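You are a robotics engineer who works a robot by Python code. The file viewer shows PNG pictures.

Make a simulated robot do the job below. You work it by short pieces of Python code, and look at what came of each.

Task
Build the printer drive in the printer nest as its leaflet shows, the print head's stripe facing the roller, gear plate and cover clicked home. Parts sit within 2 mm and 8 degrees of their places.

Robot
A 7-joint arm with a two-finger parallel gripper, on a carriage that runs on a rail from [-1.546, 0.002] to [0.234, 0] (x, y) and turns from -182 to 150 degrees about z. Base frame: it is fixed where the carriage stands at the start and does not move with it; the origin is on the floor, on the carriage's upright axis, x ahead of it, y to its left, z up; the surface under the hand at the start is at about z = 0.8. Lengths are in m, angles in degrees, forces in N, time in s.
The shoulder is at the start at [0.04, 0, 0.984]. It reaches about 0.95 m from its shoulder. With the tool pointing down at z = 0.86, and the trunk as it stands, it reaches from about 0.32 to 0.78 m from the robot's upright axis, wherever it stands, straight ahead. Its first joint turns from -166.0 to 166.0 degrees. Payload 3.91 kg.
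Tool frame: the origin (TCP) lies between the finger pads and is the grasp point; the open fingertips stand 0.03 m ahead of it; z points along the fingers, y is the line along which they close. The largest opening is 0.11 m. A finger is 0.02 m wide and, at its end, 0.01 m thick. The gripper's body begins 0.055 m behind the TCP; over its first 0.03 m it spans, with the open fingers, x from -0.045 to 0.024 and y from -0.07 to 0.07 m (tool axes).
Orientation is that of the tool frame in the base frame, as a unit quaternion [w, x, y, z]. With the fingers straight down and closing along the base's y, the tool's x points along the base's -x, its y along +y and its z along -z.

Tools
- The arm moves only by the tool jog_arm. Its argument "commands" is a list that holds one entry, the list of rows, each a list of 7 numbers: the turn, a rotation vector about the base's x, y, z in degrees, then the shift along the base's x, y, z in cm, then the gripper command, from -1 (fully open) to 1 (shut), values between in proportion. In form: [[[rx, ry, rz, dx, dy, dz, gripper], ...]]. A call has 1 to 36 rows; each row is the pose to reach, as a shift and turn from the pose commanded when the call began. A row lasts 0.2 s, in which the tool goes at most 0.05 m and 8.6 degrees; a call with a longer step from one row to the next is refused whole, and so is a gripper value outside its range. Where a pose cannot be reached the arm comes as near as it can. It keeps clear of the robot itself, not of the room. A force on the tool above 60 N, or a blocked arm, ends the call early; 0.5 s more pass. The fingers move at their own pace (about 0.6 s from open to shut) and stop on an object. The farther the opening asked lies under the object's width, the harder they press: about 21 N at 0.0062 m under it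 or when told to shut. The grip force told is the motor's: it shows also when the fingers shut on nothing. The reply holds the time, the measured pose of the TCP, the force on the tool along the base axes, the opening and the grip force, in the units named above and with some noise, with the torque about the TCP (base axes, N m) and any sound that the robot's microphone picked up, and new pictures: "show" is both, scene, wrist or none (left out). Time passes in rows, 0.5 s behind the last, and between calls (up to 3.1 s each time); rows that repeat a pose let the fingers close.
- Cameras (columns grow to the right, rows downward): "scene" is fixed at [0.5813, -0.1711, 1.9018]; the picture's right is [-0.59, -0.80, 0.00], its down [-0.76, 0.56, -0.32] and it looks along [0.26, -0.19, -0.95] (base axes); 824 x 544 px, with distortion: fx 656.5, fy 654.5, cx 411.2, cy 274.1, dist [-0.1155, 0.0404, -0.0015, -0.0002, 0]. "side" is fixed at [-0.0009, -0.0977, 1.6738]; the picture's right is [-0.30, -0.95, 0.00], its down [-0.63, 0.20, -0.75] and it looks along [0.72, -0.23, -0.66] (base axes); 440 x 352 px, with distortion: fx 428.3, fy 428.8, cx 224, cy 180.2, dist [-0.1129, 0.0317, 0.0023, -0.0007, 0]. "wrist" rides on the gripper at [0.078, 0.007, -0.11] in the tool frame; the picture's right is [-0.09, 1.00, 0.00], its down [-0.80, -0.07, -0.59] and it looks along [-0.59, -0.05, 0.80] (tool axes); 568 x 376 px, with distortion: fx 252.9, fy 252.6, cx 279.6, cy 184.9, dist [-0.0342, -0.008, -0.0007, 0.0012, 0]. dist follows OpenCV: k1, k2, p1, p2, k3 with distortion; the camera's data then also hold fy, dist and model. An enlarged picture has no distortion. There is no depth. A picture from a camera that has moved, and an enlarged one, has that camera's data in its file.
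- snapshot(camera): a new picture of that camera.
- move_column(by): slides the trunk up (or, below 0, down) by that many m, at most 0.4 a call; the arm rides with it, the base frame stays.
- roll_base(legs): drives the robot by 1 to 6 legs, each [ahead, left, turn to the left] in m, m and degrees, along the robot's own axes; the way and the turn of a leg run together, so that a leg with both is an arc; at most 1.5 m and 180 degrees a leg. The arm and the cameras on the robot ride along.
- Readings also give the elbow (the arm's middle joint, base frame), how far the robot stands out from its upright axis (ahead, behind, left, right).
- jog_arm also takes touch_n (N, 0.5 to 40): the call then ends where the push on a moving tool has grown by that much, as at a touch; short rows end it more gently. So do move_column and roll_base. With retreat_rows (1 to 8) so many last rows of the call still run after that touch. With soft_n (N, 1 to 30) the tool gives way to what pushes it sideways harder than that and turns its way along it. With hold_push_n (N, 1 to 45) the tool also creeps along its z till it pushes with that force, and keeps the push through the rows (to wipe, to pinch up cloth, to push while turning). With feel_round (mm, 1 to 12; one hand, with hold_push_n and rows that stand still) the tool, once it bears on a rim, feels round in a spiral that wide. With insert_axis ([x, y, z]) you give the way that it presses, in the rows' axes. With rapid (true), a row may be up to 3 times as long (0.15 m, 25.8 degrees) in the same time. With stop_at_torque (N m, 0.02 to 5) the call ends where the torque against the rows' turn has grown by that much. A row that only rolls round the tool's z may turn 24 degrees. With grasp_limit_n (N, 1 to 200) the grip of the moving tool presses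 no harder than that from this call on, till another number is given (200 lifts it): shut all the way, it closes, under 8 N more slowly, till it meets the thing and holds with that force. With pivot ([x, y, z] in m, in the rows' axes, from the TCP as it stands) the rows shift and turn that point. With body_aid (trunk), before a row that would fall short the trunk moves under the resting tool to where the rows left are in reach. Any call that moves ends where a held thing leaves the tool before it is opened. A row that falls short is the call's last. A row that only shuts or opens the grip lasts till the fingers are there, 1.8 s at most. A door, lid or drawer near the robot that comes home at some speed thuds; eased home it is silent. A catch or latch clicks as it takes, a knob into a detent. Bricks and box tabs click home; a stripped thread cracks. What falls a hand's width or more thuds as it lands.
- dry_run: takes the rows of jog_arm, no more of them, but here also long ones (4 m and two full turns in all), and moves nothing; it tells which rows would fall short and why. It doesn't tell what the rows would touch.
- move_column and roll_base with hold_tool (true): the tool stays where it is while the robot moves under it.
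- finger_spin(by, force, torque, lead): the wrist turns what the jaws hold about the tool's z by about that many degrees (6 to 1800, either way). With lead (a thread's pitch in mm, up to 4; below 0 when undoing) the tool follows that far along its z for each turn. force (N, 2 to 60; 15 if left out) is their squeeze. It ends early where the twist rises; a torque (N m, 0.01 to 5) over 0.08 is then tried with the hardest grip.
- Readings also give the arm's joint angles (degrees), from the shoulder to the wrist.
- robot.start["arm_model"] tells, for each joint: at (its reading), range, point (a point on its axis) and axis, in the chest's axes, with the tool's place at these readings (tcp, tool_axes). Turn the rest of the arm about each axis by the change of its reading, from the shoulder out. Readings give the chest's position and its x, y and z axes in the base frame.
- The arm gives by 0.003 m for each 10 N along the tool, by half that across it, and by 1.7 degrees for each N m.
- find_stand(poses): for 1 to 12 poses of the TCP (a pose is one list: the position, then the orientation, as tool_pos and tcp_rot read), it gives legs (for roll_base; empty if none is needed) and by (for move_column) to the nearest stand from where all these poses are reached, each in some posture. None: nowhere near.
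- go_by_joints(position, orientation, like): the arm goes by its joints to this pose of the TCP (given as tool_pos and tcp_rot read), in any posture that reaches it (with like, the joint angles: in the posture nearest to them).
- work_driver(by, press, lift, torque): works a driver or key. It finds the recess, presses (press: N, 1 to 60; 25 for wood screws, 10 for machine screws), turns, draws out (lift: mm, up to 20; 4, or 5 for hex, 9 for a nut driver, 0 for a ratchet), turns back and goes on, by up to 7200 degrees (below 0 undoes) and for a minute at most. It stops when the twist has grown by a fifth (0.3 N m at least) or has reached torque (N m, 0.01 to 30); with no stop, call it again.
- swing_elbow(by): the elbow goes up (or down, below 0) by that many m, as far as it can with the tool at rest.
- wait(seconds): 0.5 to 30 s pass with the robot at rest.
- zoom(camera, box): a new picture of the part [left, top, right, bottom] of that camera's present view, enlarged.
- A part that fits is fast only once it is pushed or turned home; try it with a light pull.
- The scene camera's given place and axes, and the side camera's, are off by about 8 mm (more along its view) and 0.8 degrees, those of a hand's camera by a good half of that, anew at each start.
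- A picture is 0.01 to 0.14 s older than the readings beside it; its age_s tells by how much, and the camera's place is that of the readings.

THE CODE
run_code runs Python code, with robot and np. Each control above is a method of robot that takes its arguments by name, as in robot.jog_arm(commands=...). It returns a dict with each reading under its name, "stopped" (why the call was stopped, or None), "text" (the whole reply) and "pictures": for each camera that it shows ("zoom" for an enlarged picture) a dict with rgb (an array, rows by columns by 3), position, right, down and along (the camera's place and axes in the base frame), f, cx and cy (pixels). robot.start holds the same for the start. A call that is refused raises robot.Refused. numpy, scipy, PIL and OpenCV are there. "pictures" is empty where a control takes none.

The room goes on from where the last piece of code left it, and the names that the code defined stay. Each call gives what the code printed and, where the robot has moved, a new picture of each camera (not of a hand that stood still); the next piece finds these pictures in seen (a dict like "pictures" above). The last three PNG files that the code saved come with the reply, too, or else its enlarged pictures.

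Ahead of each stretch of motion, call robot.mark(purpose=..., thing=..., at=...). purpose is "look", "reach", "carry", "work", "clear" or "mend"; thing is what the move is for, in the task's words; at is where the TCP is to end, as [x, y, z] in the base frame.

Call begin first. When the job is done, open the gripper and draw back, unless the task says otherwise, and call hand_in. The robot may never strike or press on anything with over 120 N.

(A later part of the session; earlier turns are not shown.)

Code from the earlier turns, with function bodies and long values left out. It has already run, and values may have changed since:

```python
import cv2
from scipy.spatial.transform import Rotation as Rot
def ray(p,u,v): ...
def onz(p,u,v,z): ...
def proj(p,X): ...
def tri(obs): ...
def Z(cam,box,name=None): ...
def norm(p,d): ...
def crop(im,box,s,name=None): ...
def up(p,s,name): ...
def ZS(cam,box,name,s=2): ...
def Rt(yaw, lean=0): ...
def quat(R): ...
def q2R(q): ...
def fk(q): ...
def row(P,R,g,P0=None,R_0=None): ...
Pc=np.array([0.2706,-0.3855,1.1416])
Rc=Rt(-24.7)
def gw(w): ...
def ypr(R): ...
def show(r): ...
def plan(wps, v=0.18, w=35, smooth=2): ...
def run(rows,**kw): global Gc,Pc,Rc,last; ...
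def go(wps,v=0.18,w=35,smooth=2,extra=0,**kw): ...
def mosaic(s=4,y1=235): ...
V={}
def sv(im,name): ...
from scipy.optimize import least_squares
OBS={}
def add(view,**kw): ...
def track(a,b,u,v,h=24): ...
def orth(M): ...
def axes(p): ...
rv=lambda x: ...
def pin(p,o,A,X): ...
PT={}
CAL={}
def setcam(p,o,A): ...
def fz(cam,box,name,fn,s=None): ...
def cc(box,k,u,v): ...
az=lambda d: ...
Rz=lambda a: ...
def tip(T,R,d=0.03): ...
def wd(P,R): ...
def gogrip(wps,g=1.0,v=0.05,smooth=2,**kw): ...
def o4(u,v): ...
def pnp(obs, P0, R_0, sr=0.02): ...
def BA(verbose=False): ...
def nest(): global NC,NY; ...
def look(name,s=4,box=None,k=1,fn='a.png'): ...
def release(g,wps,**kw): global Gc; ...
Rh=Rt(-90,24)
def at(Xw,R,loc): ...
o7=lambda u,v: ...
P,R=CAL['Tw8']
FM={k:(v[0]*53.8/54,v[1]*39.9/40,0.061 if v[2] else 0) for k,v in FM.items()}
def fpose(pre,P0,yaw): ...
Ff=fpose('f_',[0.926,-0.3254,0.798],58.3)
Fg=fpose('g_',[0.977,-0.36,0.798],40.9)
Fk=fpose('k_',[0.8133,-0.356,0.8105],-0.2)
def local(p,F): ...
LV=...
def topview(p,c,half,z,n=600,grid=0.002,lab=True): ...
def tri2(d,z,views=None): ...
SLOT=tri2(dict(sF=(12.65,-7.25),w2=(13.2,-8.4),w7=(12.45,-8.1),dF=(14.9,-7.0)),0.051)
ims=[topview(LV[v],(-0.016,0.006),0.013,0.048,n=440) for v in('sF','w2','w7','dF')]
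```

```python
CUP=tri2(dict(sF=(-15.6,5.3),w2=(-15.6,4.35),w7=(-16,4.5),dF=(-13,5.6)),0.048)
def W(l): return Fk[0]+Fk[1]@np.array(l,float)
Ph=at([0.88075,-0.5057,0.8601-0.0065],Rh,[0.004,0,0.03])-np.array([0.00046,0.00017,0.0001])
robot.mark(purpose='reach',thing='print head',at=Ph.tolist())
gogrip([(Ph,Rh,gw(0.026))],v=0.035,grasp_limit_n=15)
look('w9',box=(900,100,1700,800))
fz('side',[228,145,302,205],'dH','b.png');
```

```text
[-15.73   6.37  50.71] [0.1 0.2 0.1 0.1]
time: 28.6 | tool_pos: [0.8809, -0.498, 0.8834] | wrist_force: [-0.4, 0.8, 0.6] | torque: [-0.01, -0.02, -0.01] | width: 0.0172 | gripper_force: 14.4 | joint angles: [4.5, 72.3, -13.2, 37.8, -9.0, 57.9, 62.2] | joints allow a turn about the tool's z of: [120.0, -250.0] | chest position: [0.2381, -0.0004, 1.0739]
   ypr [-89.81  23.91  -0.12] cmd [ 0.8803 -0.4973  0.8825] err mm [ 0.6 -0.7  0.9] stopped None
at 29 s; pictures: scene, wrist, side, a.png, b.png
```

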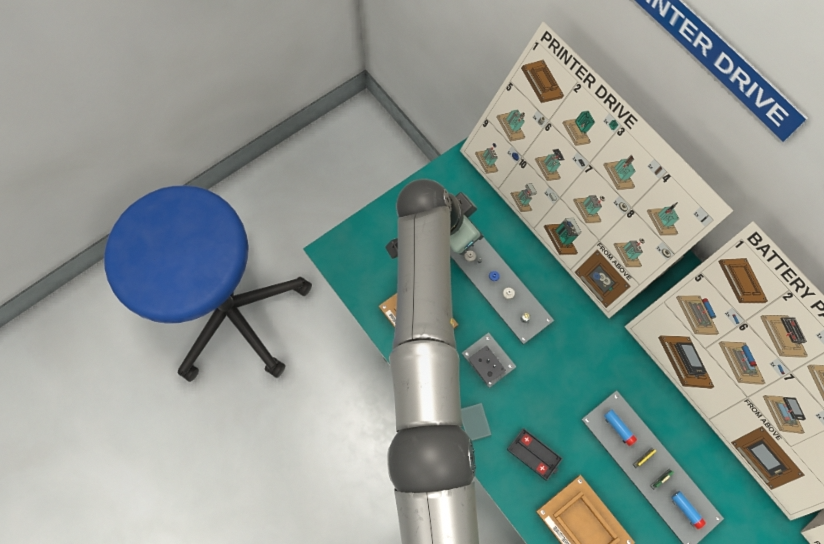

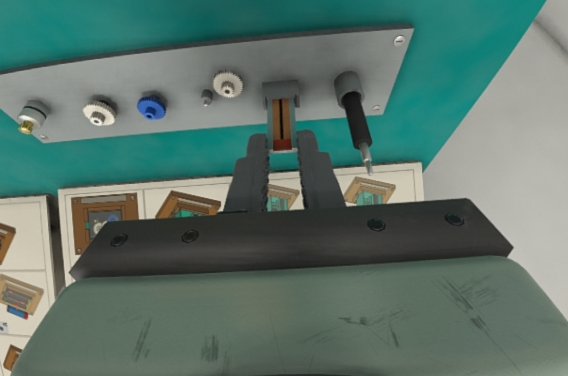

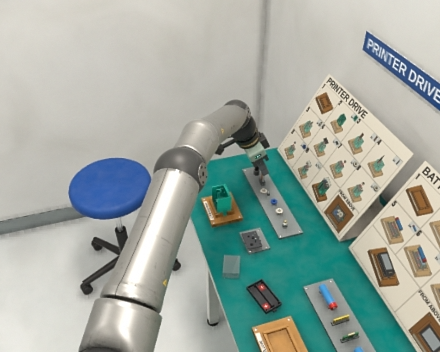

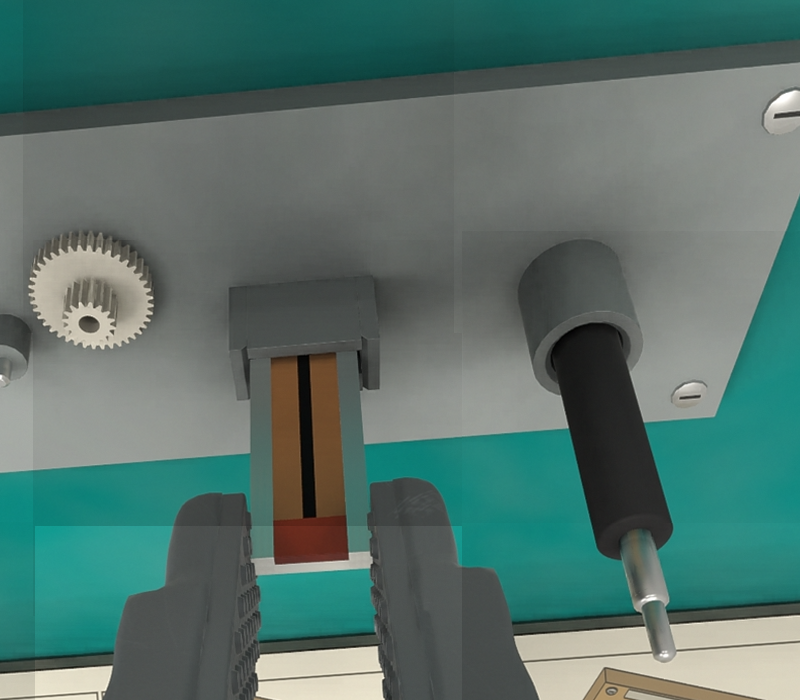

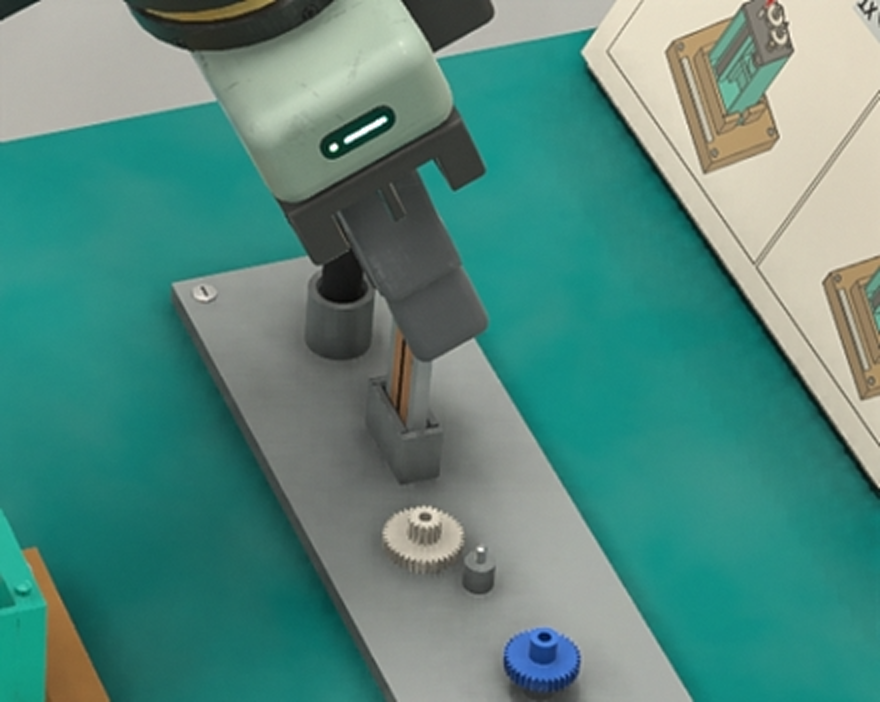

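```python
HB=np.array([0.88075,-0.5057,0.8026])
Pt=Pc+W([0.01245,-0.0063,0.059])-HB
robot.mark(purpose='carry',thing='print head',at=(Pt-[0,0,0.046]).tolist())
go([(Pc+[0,0,0.025],Rh,1,0.05),(Pc+[-0.012,0.03,0.078],Rh,1),(Pt+[0,0,0.016],Rh,1),(Pt,Rh,1,0.02)],v=0.12,smooth=2)
look('w10',box=(700,0,1700,800))
fz('side',[185,165,259,225],'dI','b.png');
```

```text
time: 32.4 | tool_pos: [0.8257, -0.354, 0.9499] | wrist_force: [-0.2, 0.0, -0.1] | torque: [-0.03, 0.0, 0.01] | width: 0.0172 | gripper_force: 14.4 | joint angles: [-10.6, 45.7, -16.8, 81.4, -13.8, 44.7, 74.1] | joints allow a turn about the tool's z of: [140.0, -270.0] | chest position: [0.2382, -0.0004, 1.0739]
   ypr [-89.96  23.83  -0.17] cmd [ 0.8252 -0.3541  0.9492] err mm [0.5 0.1 0.7] stopped None
at 32 s; pictures: scene, wrist, side, a.png, b.png
```

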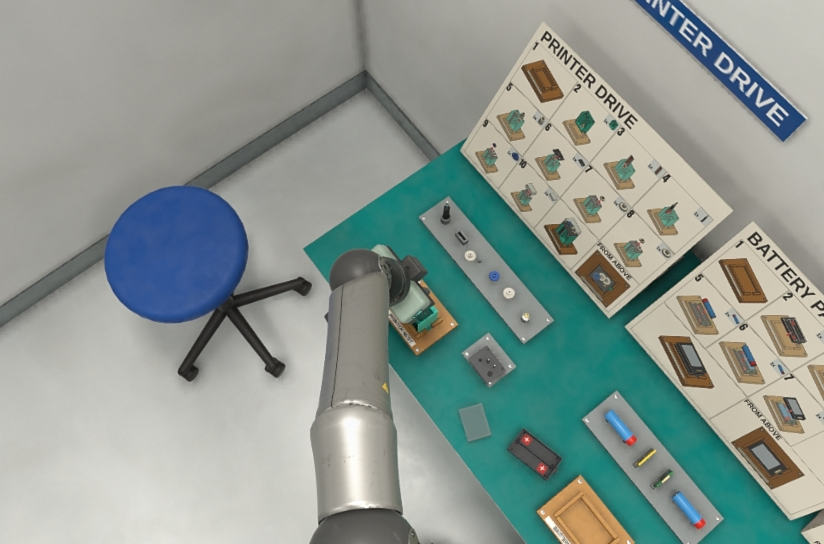

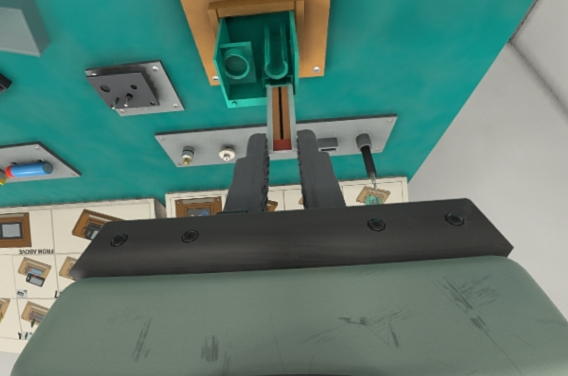

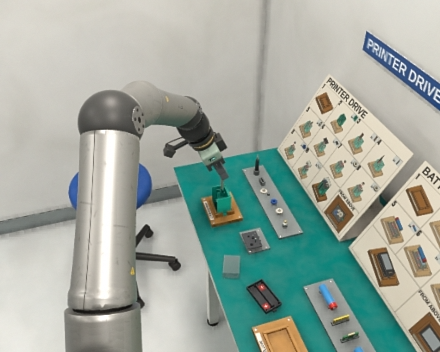

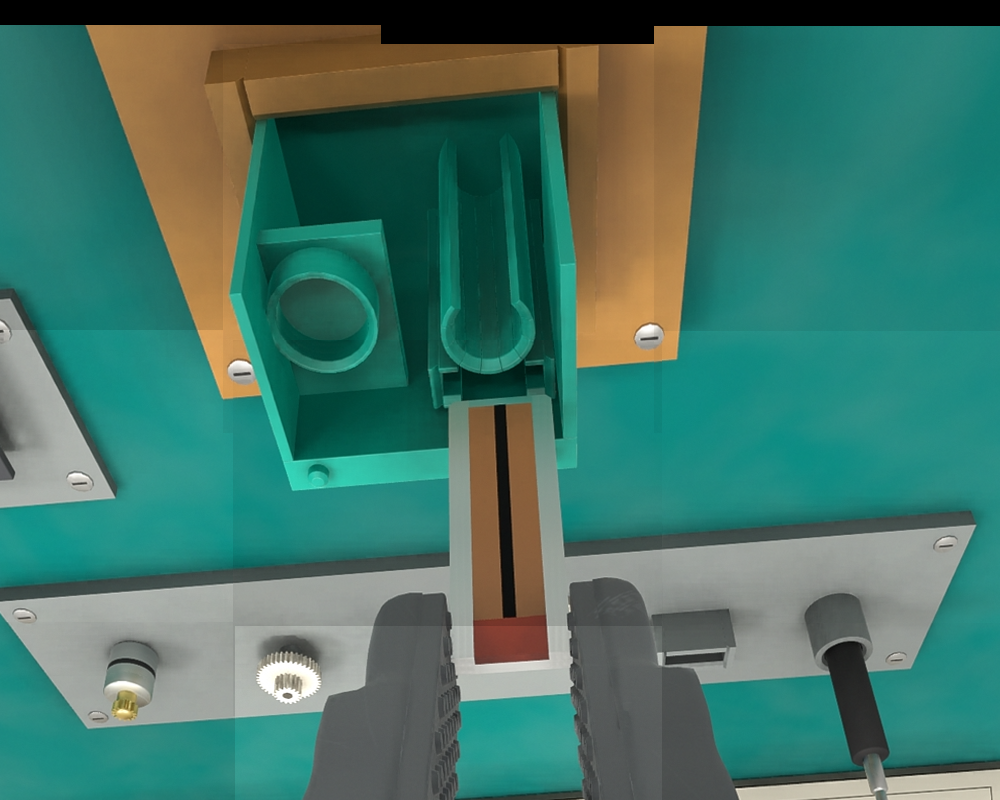

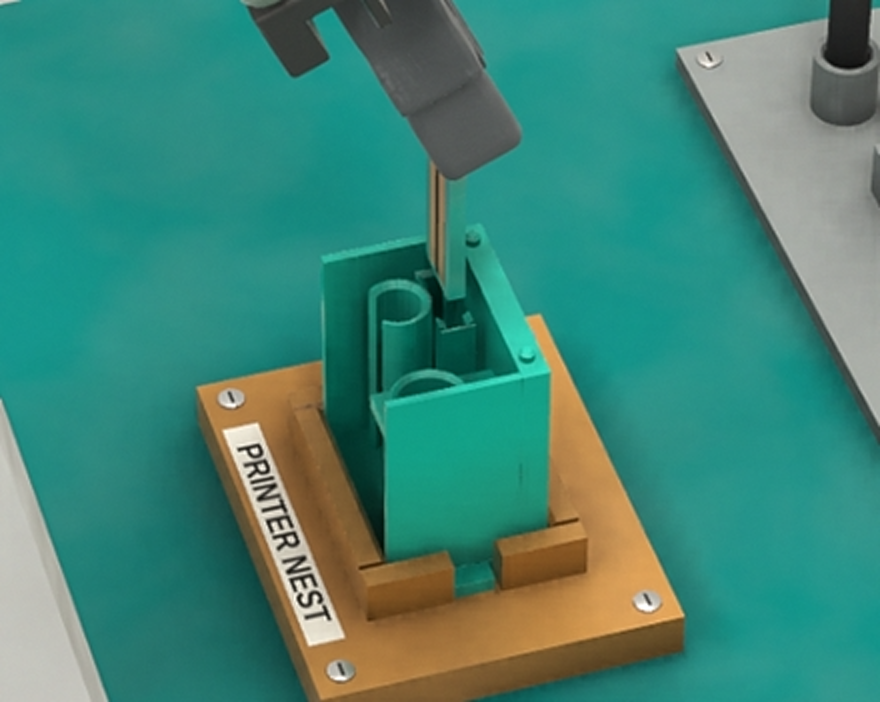

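```python
def reg(v,**kw):
    add(v,**kw);p=V[v]
    ks=[k for a,k in OBS if a==v and k in PT];X=np.array([PT[k] for k in ks]);uv=np.array([OBS[(v,k)] for k in ks])
    def cam(x):
        P=p['P']+x[:3];R=rv(x[3:])@p['R'];return P+R@CAL['mount'][0],R@CAL['mount'][1],P,R
    f=lambda x:np.concatenate([(pin(p,*cam(x)[:2],X)-uv).ravel()/0.8,x[:3]/0.001,x[3:]/0.002])
    s=least_squares(f,np.zeros(6),x_scale=1e-3,loss='soft_l1',f_scale=2.5)
    o,A,P,R=cam(s.x);setcam(p,o,A);CAL['T'+v]=(P,R)
    print(v,'true-cmd',((P-p['Pc'])*1000).round(2),np.degrees(Rot.from_matrix(R@p['Rc'].T).as_rotvec()).round(2),'res',dict(zip(ks,np.linalg.norm(s.fun[:-6].reshape(-1,2)*.8,axis=1).round(1).tolist())))
    return P-p['Pc']
reg('w10',n_bl=o7(649,339),n_br=o7(241,374),p_bl=o7(78,483),r_fr=o7(23,616),r_br=o7(97,718),r_fl=o7(946.5,544.5),r_bl=o7(897,660.5),gB=o7(288,695),k_fl=o7(576,263),k_fr=o7(229.5,293.5),k_bl=o7(576.5,467),k_br=o7(293,490.5))
def over(p,lines,c,half,n=640):
    uv0=proj(p,c)[0];dist=np.linalg.norm(np.array(c)-p['position']);h=half/dist*p['f'];k=n/2/h
    M=np.array([[k,0,n/2-k*uv0[0]],[0,k,n/2-k*uv0[1]]])
    im=cv2.warpAffine(p['rgb'],M,(n,n),flags=cv2.INTER_CUBIC)
    for L in lines:
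        q=proj(p,np.array(L))@M[:,:2].T+M[:,2]
        cv2.polylines(im,[np.round(q*16).astype(np.int32)],False,(255,0,255),1,cv2.LINE_AA,4)
    q=dict(p);q.update(rgb=im,f=p['f']*k,cx=p['cx']*k+M[0,2],cy=p['cy']*k+M[1,2]);return q
def boxl(c,R,sx,sy,h):
    b=[np.array(c)+R@[a*sx/2,b*sy/2,0] for a,b in((1,1),(1,-1),(-1,-1),(-1,1),(1,1))];u=R@[0,0,h]
    return [b,[x+u for x in b]]+[[x,x+u] for x in b[:4]]
def circ(c,r,R=np.eye(3)):
    t=np.linspace(0,2*np.pi,49);return np.array(c)+np.stack([np.cos(t)*r,np.sin(t)*r,0*t],1)@R.T
def pair(vs,lines,c,half,fn='a.png',n=640):
    q=[over(V[v],lines,c,half,n) for v in vs];sv(np.hstack([x['rgb'] for x in q]),fn);return q
c=W([0.01245,-0.0063,0.059])
q=pair(['w10','dI'],boxl(c,np.eye(3),.0179,.0038,.0575)+boxl(W(SLOT),np.eye(3),.0222,.0084,0),c+[0,0,0.003],0.018)
```

```text
w10 true-cmd [ 1.2   0.26 -1.31] [0.09 0.1  0.01] res {'n_bl': 0.7, 'n_br': 0.1, 'p_bl': 0.2, 'r_fr': 0.6, 'r_br': 1.1, 'r_fl': 0.8, 'r_bl': 0.9, 'gB': 0.6, 'k_fl': 0.7, 'k_fr': 0.4, 'k_bl': 1.6, 'k_br': 1.1}
at 32 s; pictures: a.png
```

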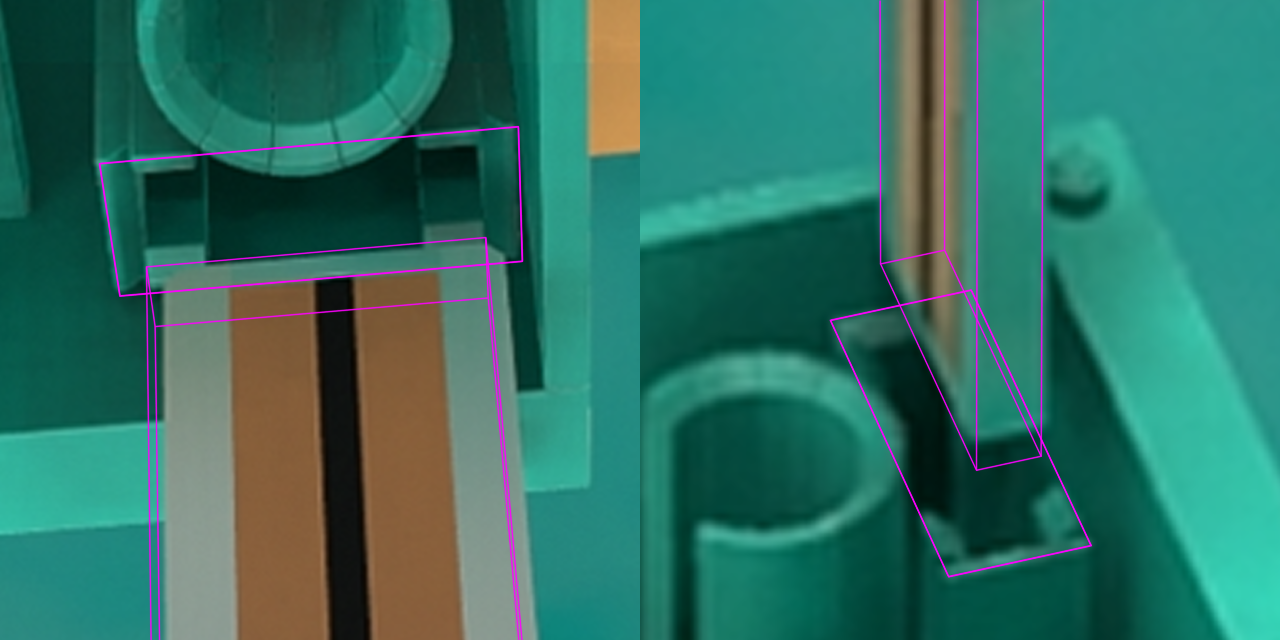

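```python
P1=Pc+[-0.00085,0.0002,-0.003]
r=go([(P1,Rc,1,0.012),(P1+[0,0,-0.008],Rc,1,0.014),([P1[0],P1[1],0.9042],Rc,1,0.024)],touch_n=3)
look('w11',box=(700,0,1700,800))
fz('side',[185,165,259,225],'dJ','b.png');
```

```text
time: 35.4 | tool_pos: [0.8263, -0.3542, 0.9056] | wrist_force: [1.0, 0.2, 1.6] | torque: [0.01, -0.05, -0.03] | width: 0.0172 | gripper_force: 14.1 | joint angles: [-10.8, 49.6, -17.2, 82.3, -13.6, 40.3, 75.6] | joints allow a turn about the tool's z of: [140.0, -280.0] | chest position: [0.2381, -0.0003, 1.0739]
   ypr [-89.96  23.83  -0.17] cmd [ 0.8244 -0.3539  0.9042] err mm [ 1.9 -0.3  1.4] stopped None
at 35 s; pictures: scene, wrist, side, a.png, b.png
```

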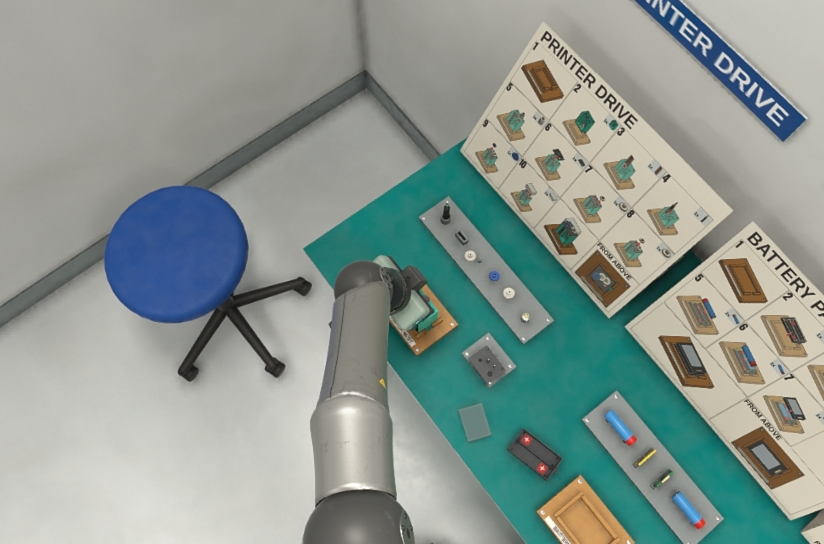

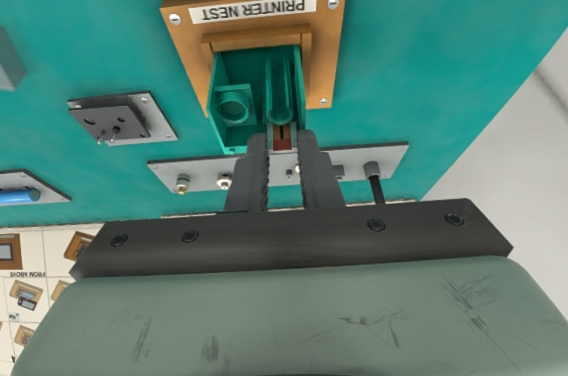

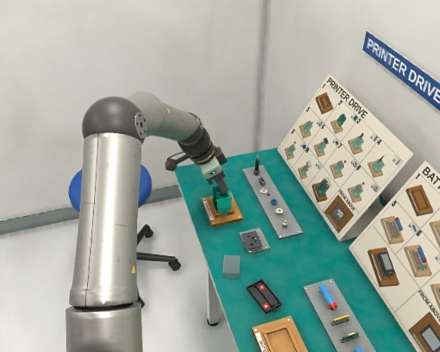

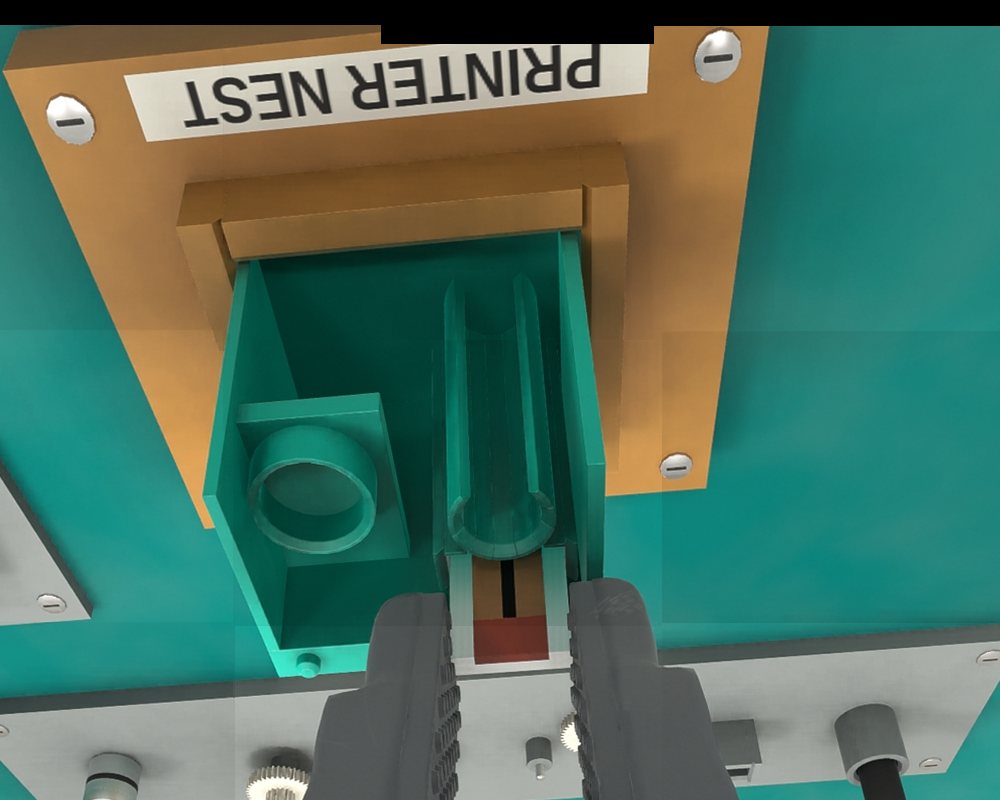

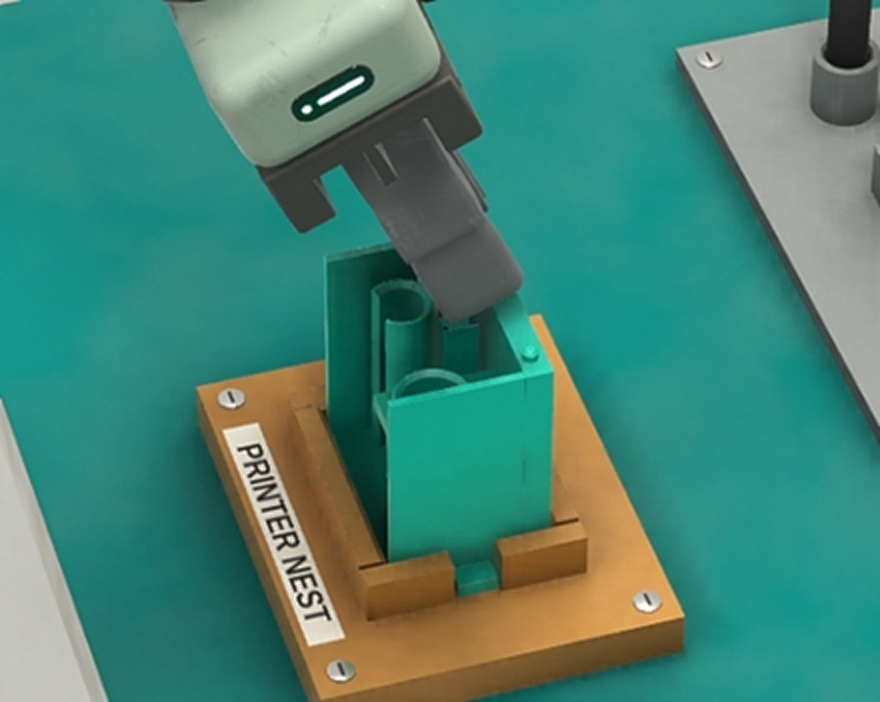

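```python
o9=lambda u,v:(u+900,v+100)
reg('w9',gA=o9(89,324),r_bl=o9(690,398),roll_top=o9(665,657),r_fl=o9(787,115))
reg('w11',n_fr=o7(70,122),n_fl=o7(718.5,58.5),n_bl=o7(677,469),p_bl=o7(50,605),r_fl=o7(990,659),r_bl=o7(931,765))
Pup=Pc+[0,0,0.028]
robot.mark(purpose='clear',thing='print head',at=Pup.tolist())
release(gw(0.026),[(Pup,Rc,gw(0.026))],v=0.06,smooth=2)
look('w12',box=(700,0,1700,800))
fz('side',[185,165,259,225],'dK','b.png')
rb=np.array([0.9276,-0.5062,0])
L=[circ(rb+[0,0,z],r) for z,r in((0.8576,.00525),(0.872,.0025),(0.8803,.0015),(0.8166,.0085),(0.8026,.0085))]
pair(['w9','sB','dB'],L,rb+[0,0,.842],0.04,'c.png',500);
```

```text
w9 true-cmd [-0.09  1.03 -0.46] [0.13 0.15 0.08] res {'gA': 0.2, 'r_bl': 1.1, 'roll_top': 0.2, 'r_fl': 0.3}
w11 true-cmd [ 1.47 -0.39  0.03] [ 0.1   0.16 -0.03] res {'n_fr': 0.3, 'n_fl': 0.4, 'n_bl': 0.6, 'p_bl': 0.3, 'r_fl': 0.2, 'r_bl': 0.3}
time: 37.2 | tool_pos: [0.8248, -0.3549, 0.9323] | wrist_force: [-0.4, 0.4, 0.8] | torque: [0.0, 0.02, 0.01] | width: 0.026 | gripper_force: 0.1 | joint angles: [-10.8, 47.0, -17.2, 82.1, -13.5, 42.7, 74.5] | joints allow a turn about the tool's z of: [140.0, -270.0] | chest position: [0.2381, -0.0004, 1.0739]
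   ypr [-89.89  23.92  -0.11] cmd [ 0.8244 -0.3539  0.9322] err mm [ 0.4 -1.   0.1] stopped None
at 37 s; pictures: scene, wrist, side, a.png, b.png, c.png
```

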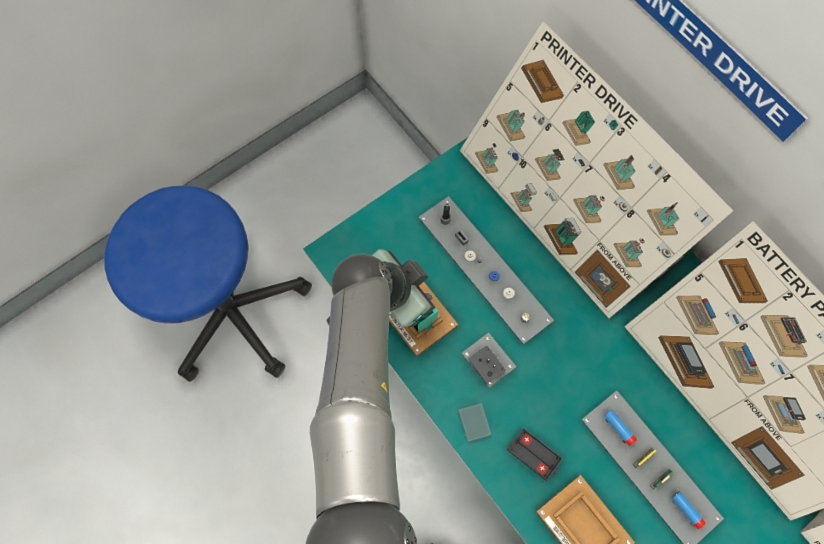

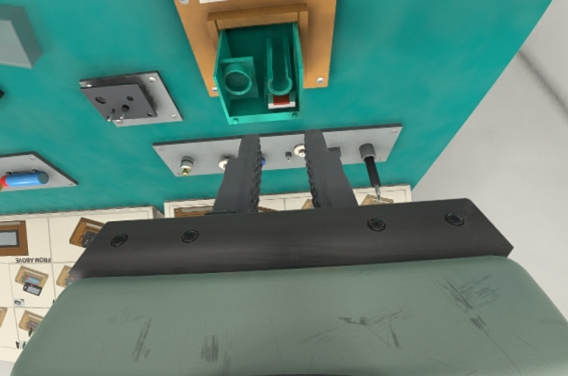

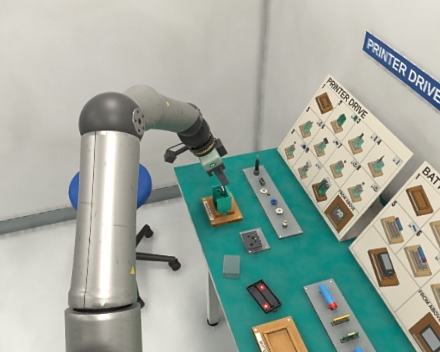

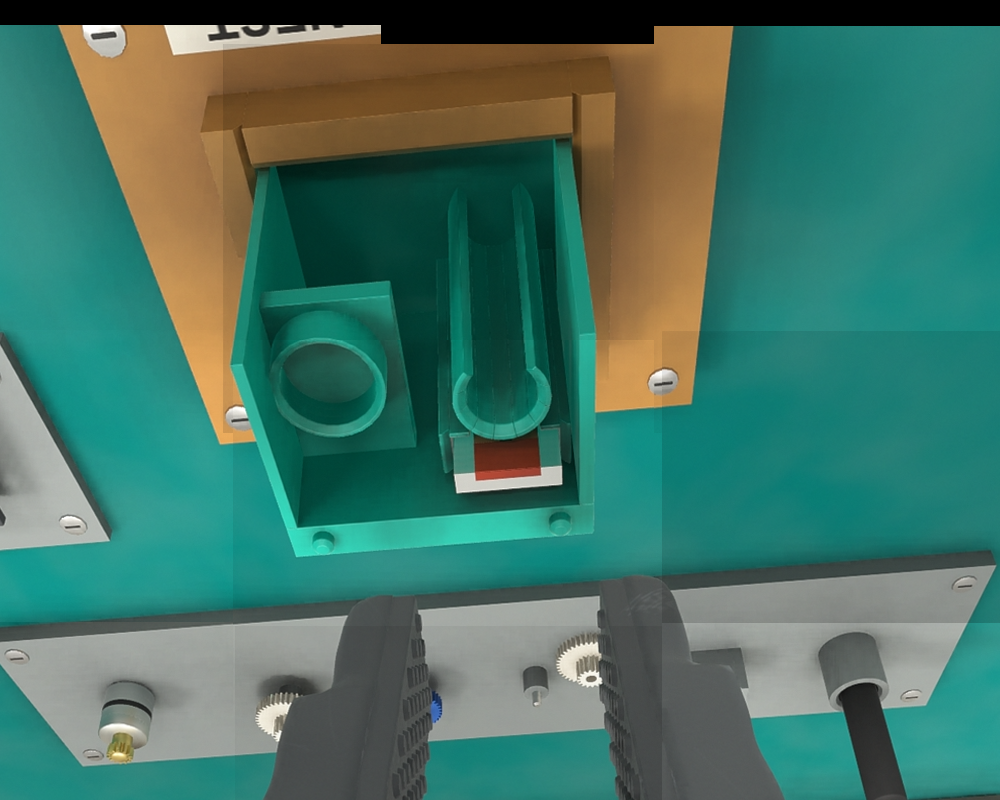

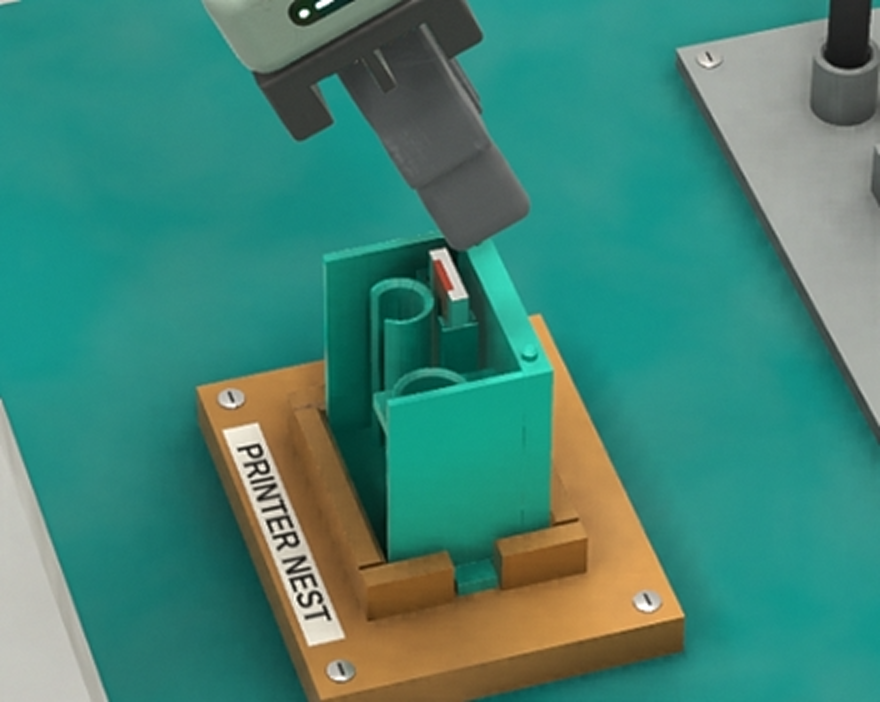

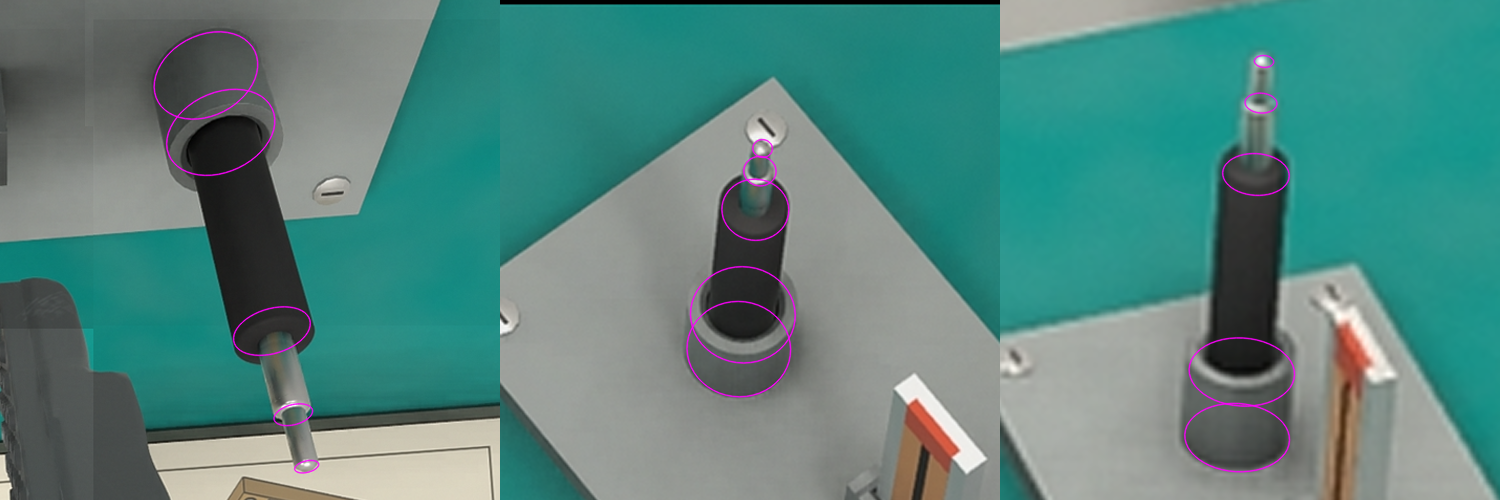

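```python
reg('w12',n_fr=o7(103,36),n_bl=o7(663,383.5),n_br=o7(239,420),p_bl=o7(72,525.5),r_fr=o7(15,658),r_br=o7(92,757),r_fl=o7(964,584),r_bl=o7(911,697),peg=o7(536,703),gA=o7(592,678))
add('w12',m_fl=o7(594.5,334),m_fr=o7(231,365),m_bl=o7(593,533),m_br=o7(296,557))
add('dK',m_fl=(323,256),m_br=(554,372),m_fr=(389,408))
Fk=fpose('m_',Fk[0],0)
HM=dict(fl=(.00895,.0019,0),fr=(-.00895,.0019,0),bl=(.00895,-.0019,0),br=(-.00895,-.0019,0))
hp=pnp([(V['w12'],HM['fl'],o7(562,465)),(V['w12'],HM['fr'],o7(454,474)),(V['w12'],HM['bl'],o7(562.5,485)),(V['w12'],HM['br'],o7(456,493)),(V['dK'],HM['fl'],(430,252)),(V['dK'],HM['br'],(469,298))],W([.01245,-.0063,.06]),np.eye(3))
print('head top local',(Fk[1].T@(hp[0]-Fk[0])*1000).round(1))
assert hp[0][2]-Fk[0][2]<0.0615
Rr=Rt(-60,26);Pr=at([0.9276,-0.5062,0.8637],Rr,[0.004,0,0.03]);print(wd(Pr,Rr))
robot.mark(purpose='reach',thing='roller',at=Pr.tolist())
go([(Pr-Rr[:,2]*0.034,Rr,gw(0.022)),(Pr-Rr[:,2]*0.022,Rr,gw(0.022),0.03)],v=0.14,smooth=3)
look('w13',box=(700,0,1700,800));
```

```text
w12 true-cmd [ 0.64 -0.08 -0.56] [ 0.07 -0.04  0.  ] res {'n_fr': 0.7, 'n_bl': 0.2, 'n_br': 0.2, 'p_bl': 1.6, 'r_fr': 0.3, 'r_br': 1.9, 'r_fl': 0.3, 'r_bl': 0.8, 'peg': 1.5, 'gA': 1.3}
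pose [ 0.8135 -0.3572  0.8102] zyx [-0.25 -0.    0.01] sd mm [0.09 0.15 0.17] res [ 1.7 -1.1 -1.3 -0.2  0.   0.8 -0.2  0.1  1.1  0.1  1.3 -0.1  1.1 -0.1]
pose [ 0.8261 -0.3637  0.8706] zyx [-0.18 -0.18 -0.96] sd mm [0.07 0.22 0.25] res [-0.7  1.3  0.5  0.8 -0.8 -1.3  1.  -0.9 -0.  -0.1 -0.6 -0.2]
head top local [12.6 -6.4 60.4]
0.7252659906058522
time: 39.7 | tool_pos: [0.9193, -0.4896, 0.9129] | wrist_force: [-0.1, 0.3, -0.1] | torque: [0.02, -0.02, 0.0] | width: 0.0232 | gripper_force: 0.1 | joint angles: [8.2, 67.8, -1.6, 41.9, -13.4, 47.7, 33.6] | joints allow a turn about the tool's z of: [150.0, -220.0] | chest position: [0.2382, -0.0005, 1.0739]
   ypr [-5.972e+01  2.584e+01  4.000e-02] cmd [ 0.918  -0.4896  0.9122] err mm [ 1.3 -0.   0.7] stopped None
at 40 s; pictures: scene, wrist, side, a.png
```

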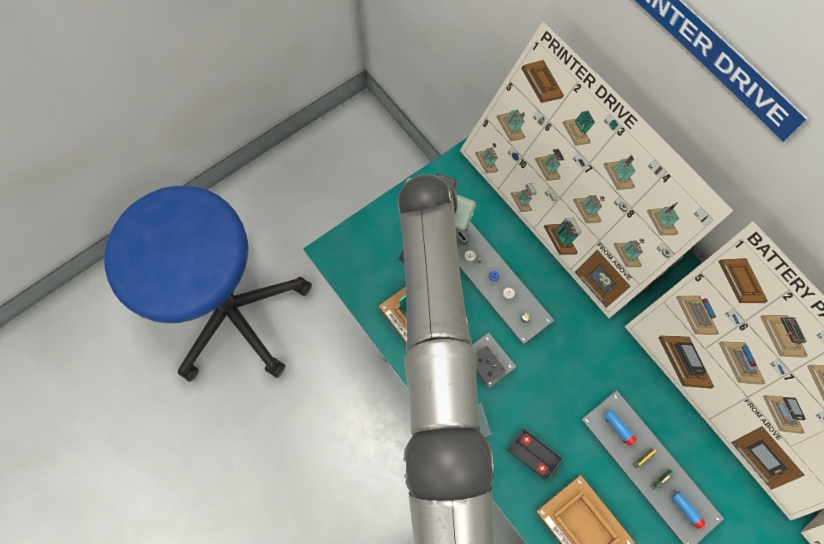

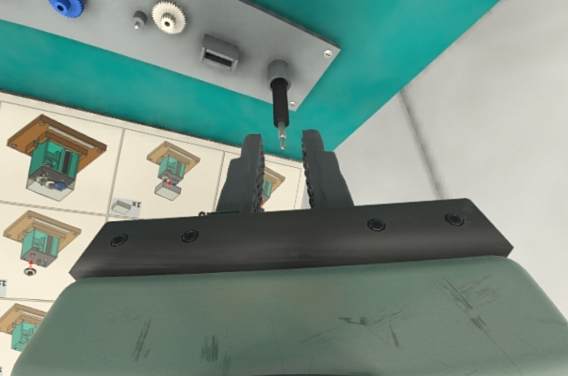

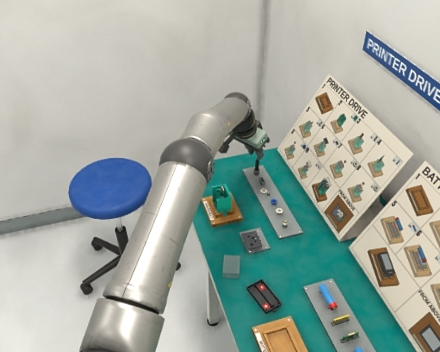

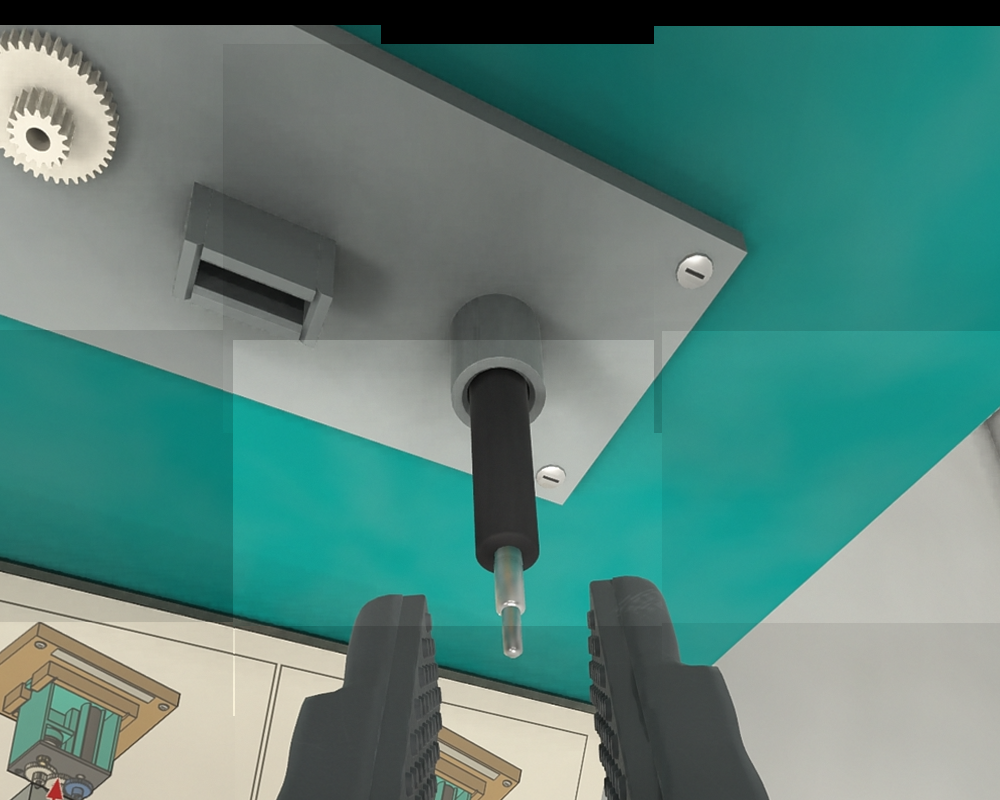

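```python
e=reg('w13',gA=o7(38,140),r_fl=o7(695.5,274),r_bl=o7(551.5,479.5),roll_top=o7(513.5,652))
assert np.abs(e).max()<0.002
gogrip([(Pr-e,Rr,gw(0.016))],v=0.035,grasp_limit_n=15)
look('w14',box=(900,100,1700,800))
fz('side',[228,135,302,195],'dL','b.png');
```

```text
w13 true-cmd [-0.2   0.44 -1.28] [0.17 0.09 0.16] res {'gA': 0.7, 'r_fl': 1.0, 'r_bl': 0.5, 'roll_top': 1.0}
time: 41.9 | tool_pos: [0.9236, -0.4986, 0.8941] | wrist_force: [0.4, 0.2, 0.3] | torque: [0.0, -0.04, 0.0] | width: 0.0036 | gripper_force: 13.5 | joint angles: [8.8, 71.8, -1.3, 36.6, -13.1, 48.8, 32.8] | joints allow a turn about the tool's z of: [150.0, -220.0] | chest position: [0.2381, -0.0004, 1.0739]
   ypr [-59.82  25.83   0.06] cmd [ 0.923  -0.4984  0.8937] err mm [ 0.6 -0.2  0.4] stopped None
at 42 s; pictures: scene, wrist, side, a.png, b.png
```

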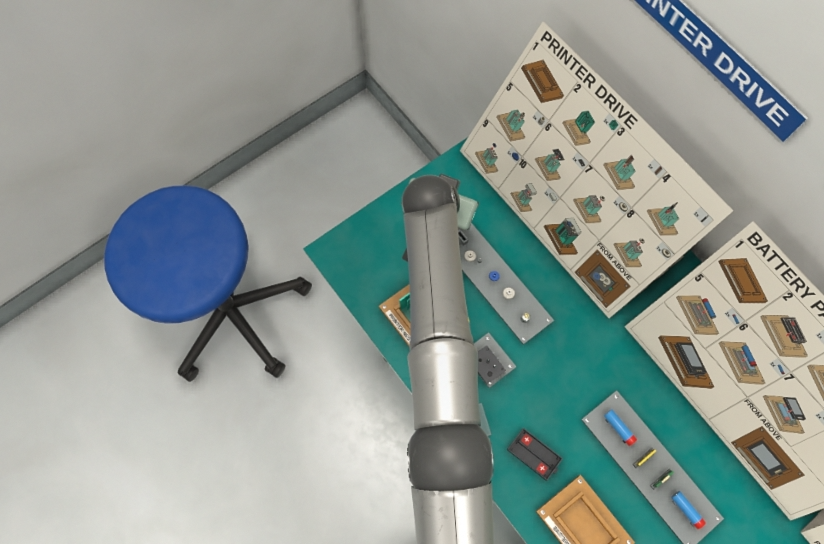

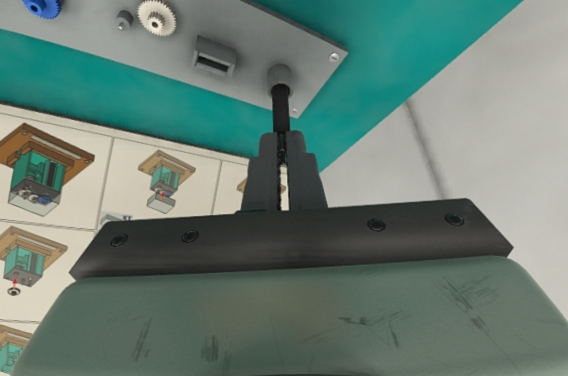

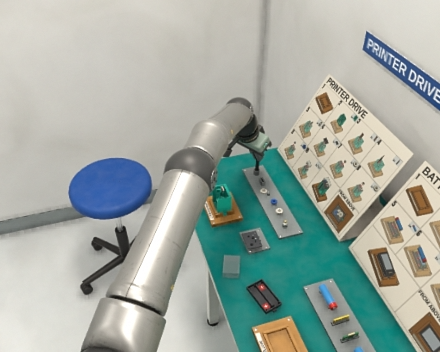

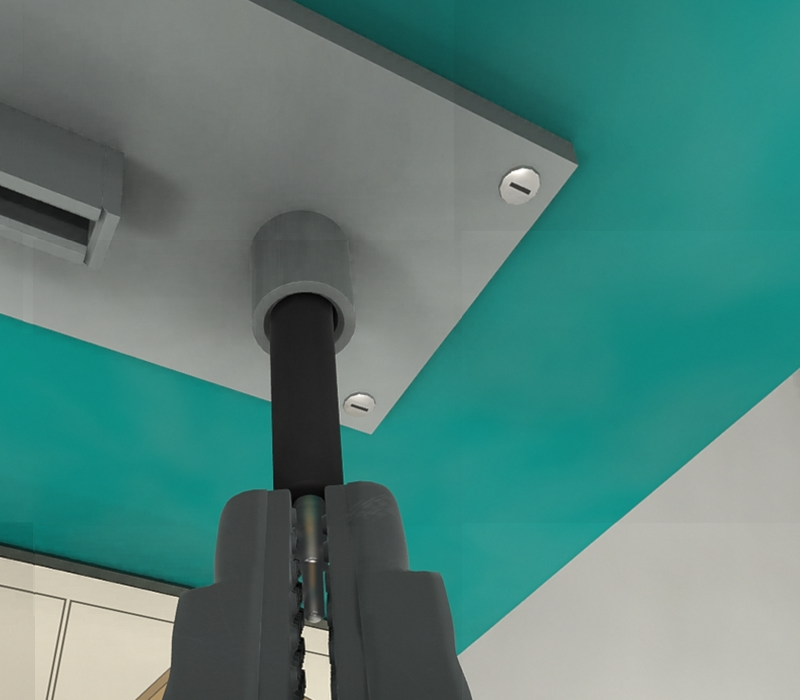

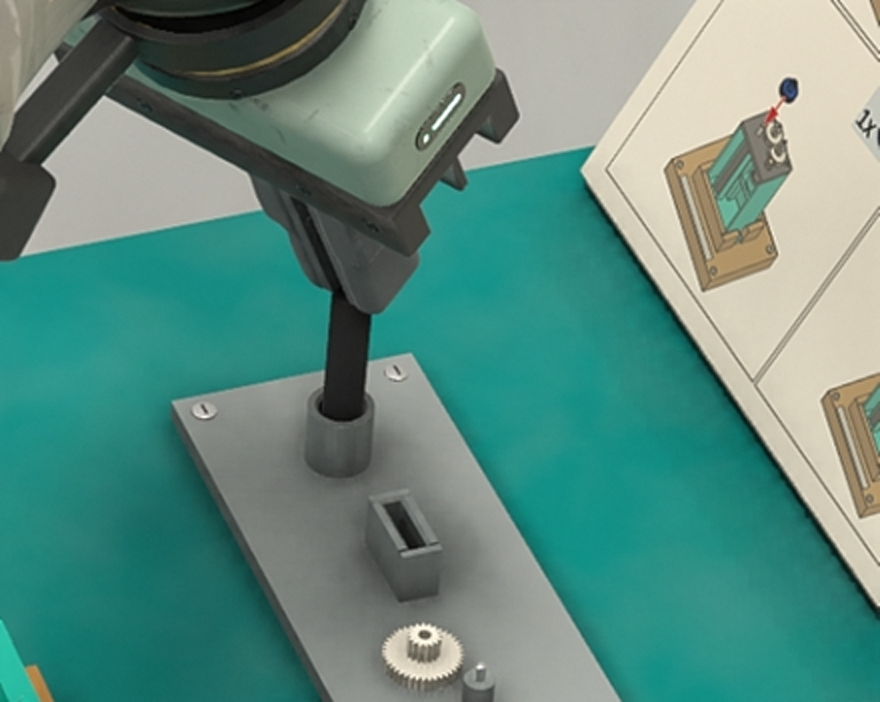

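```python
RB=np.array([0.9276,-0.5062,0.8026])
Pt=Pc+W([0.01247,0.00536,0.059])-RB-[0.001,-0.0005,0]
robot.mark(purpose='carry',thing='roller',at=(Pt-[0,0,0.056]).tolist())
go([(Pc+[0,0,0.028],Rr,1,0.05),(Pc+[-0.02,0.03,0.08],Rr,1),(Pt+[0,0,0.017],Rr,1),(Pt,Rr,1,0.02)],v=0.12,smooth=2)
look('w15',box=(700,0,1700,800))
fz('side',[185,165,259,225],'dM','b.png');
```

```text
time: 45.9 | tool_pos: [0.8196, -0.3451, 0.9594] | wrist_force: [-0.2, 0.2, -0.4] | torque: [-0.01, -0.03, 0.04] | width: 0.0036 | gripper_force: 13.0 | joint angles: [-3.8, 38.0, -7.8, 93.1, -19.2, 28.7, 48.9] | joints allow a turn about the tool's z of: [180.0, -250.0] | chest position: [0.2382, -0.0004, 1.0742]
   ypr [-59.84  25.92   0.12] cmd [ 0.8204 -0.3435  0.9602] err mm [-0.8 -1.6 -0.8] stopped None
at 46 s; pictures: scene, wrist, side, a.png, b.png
```

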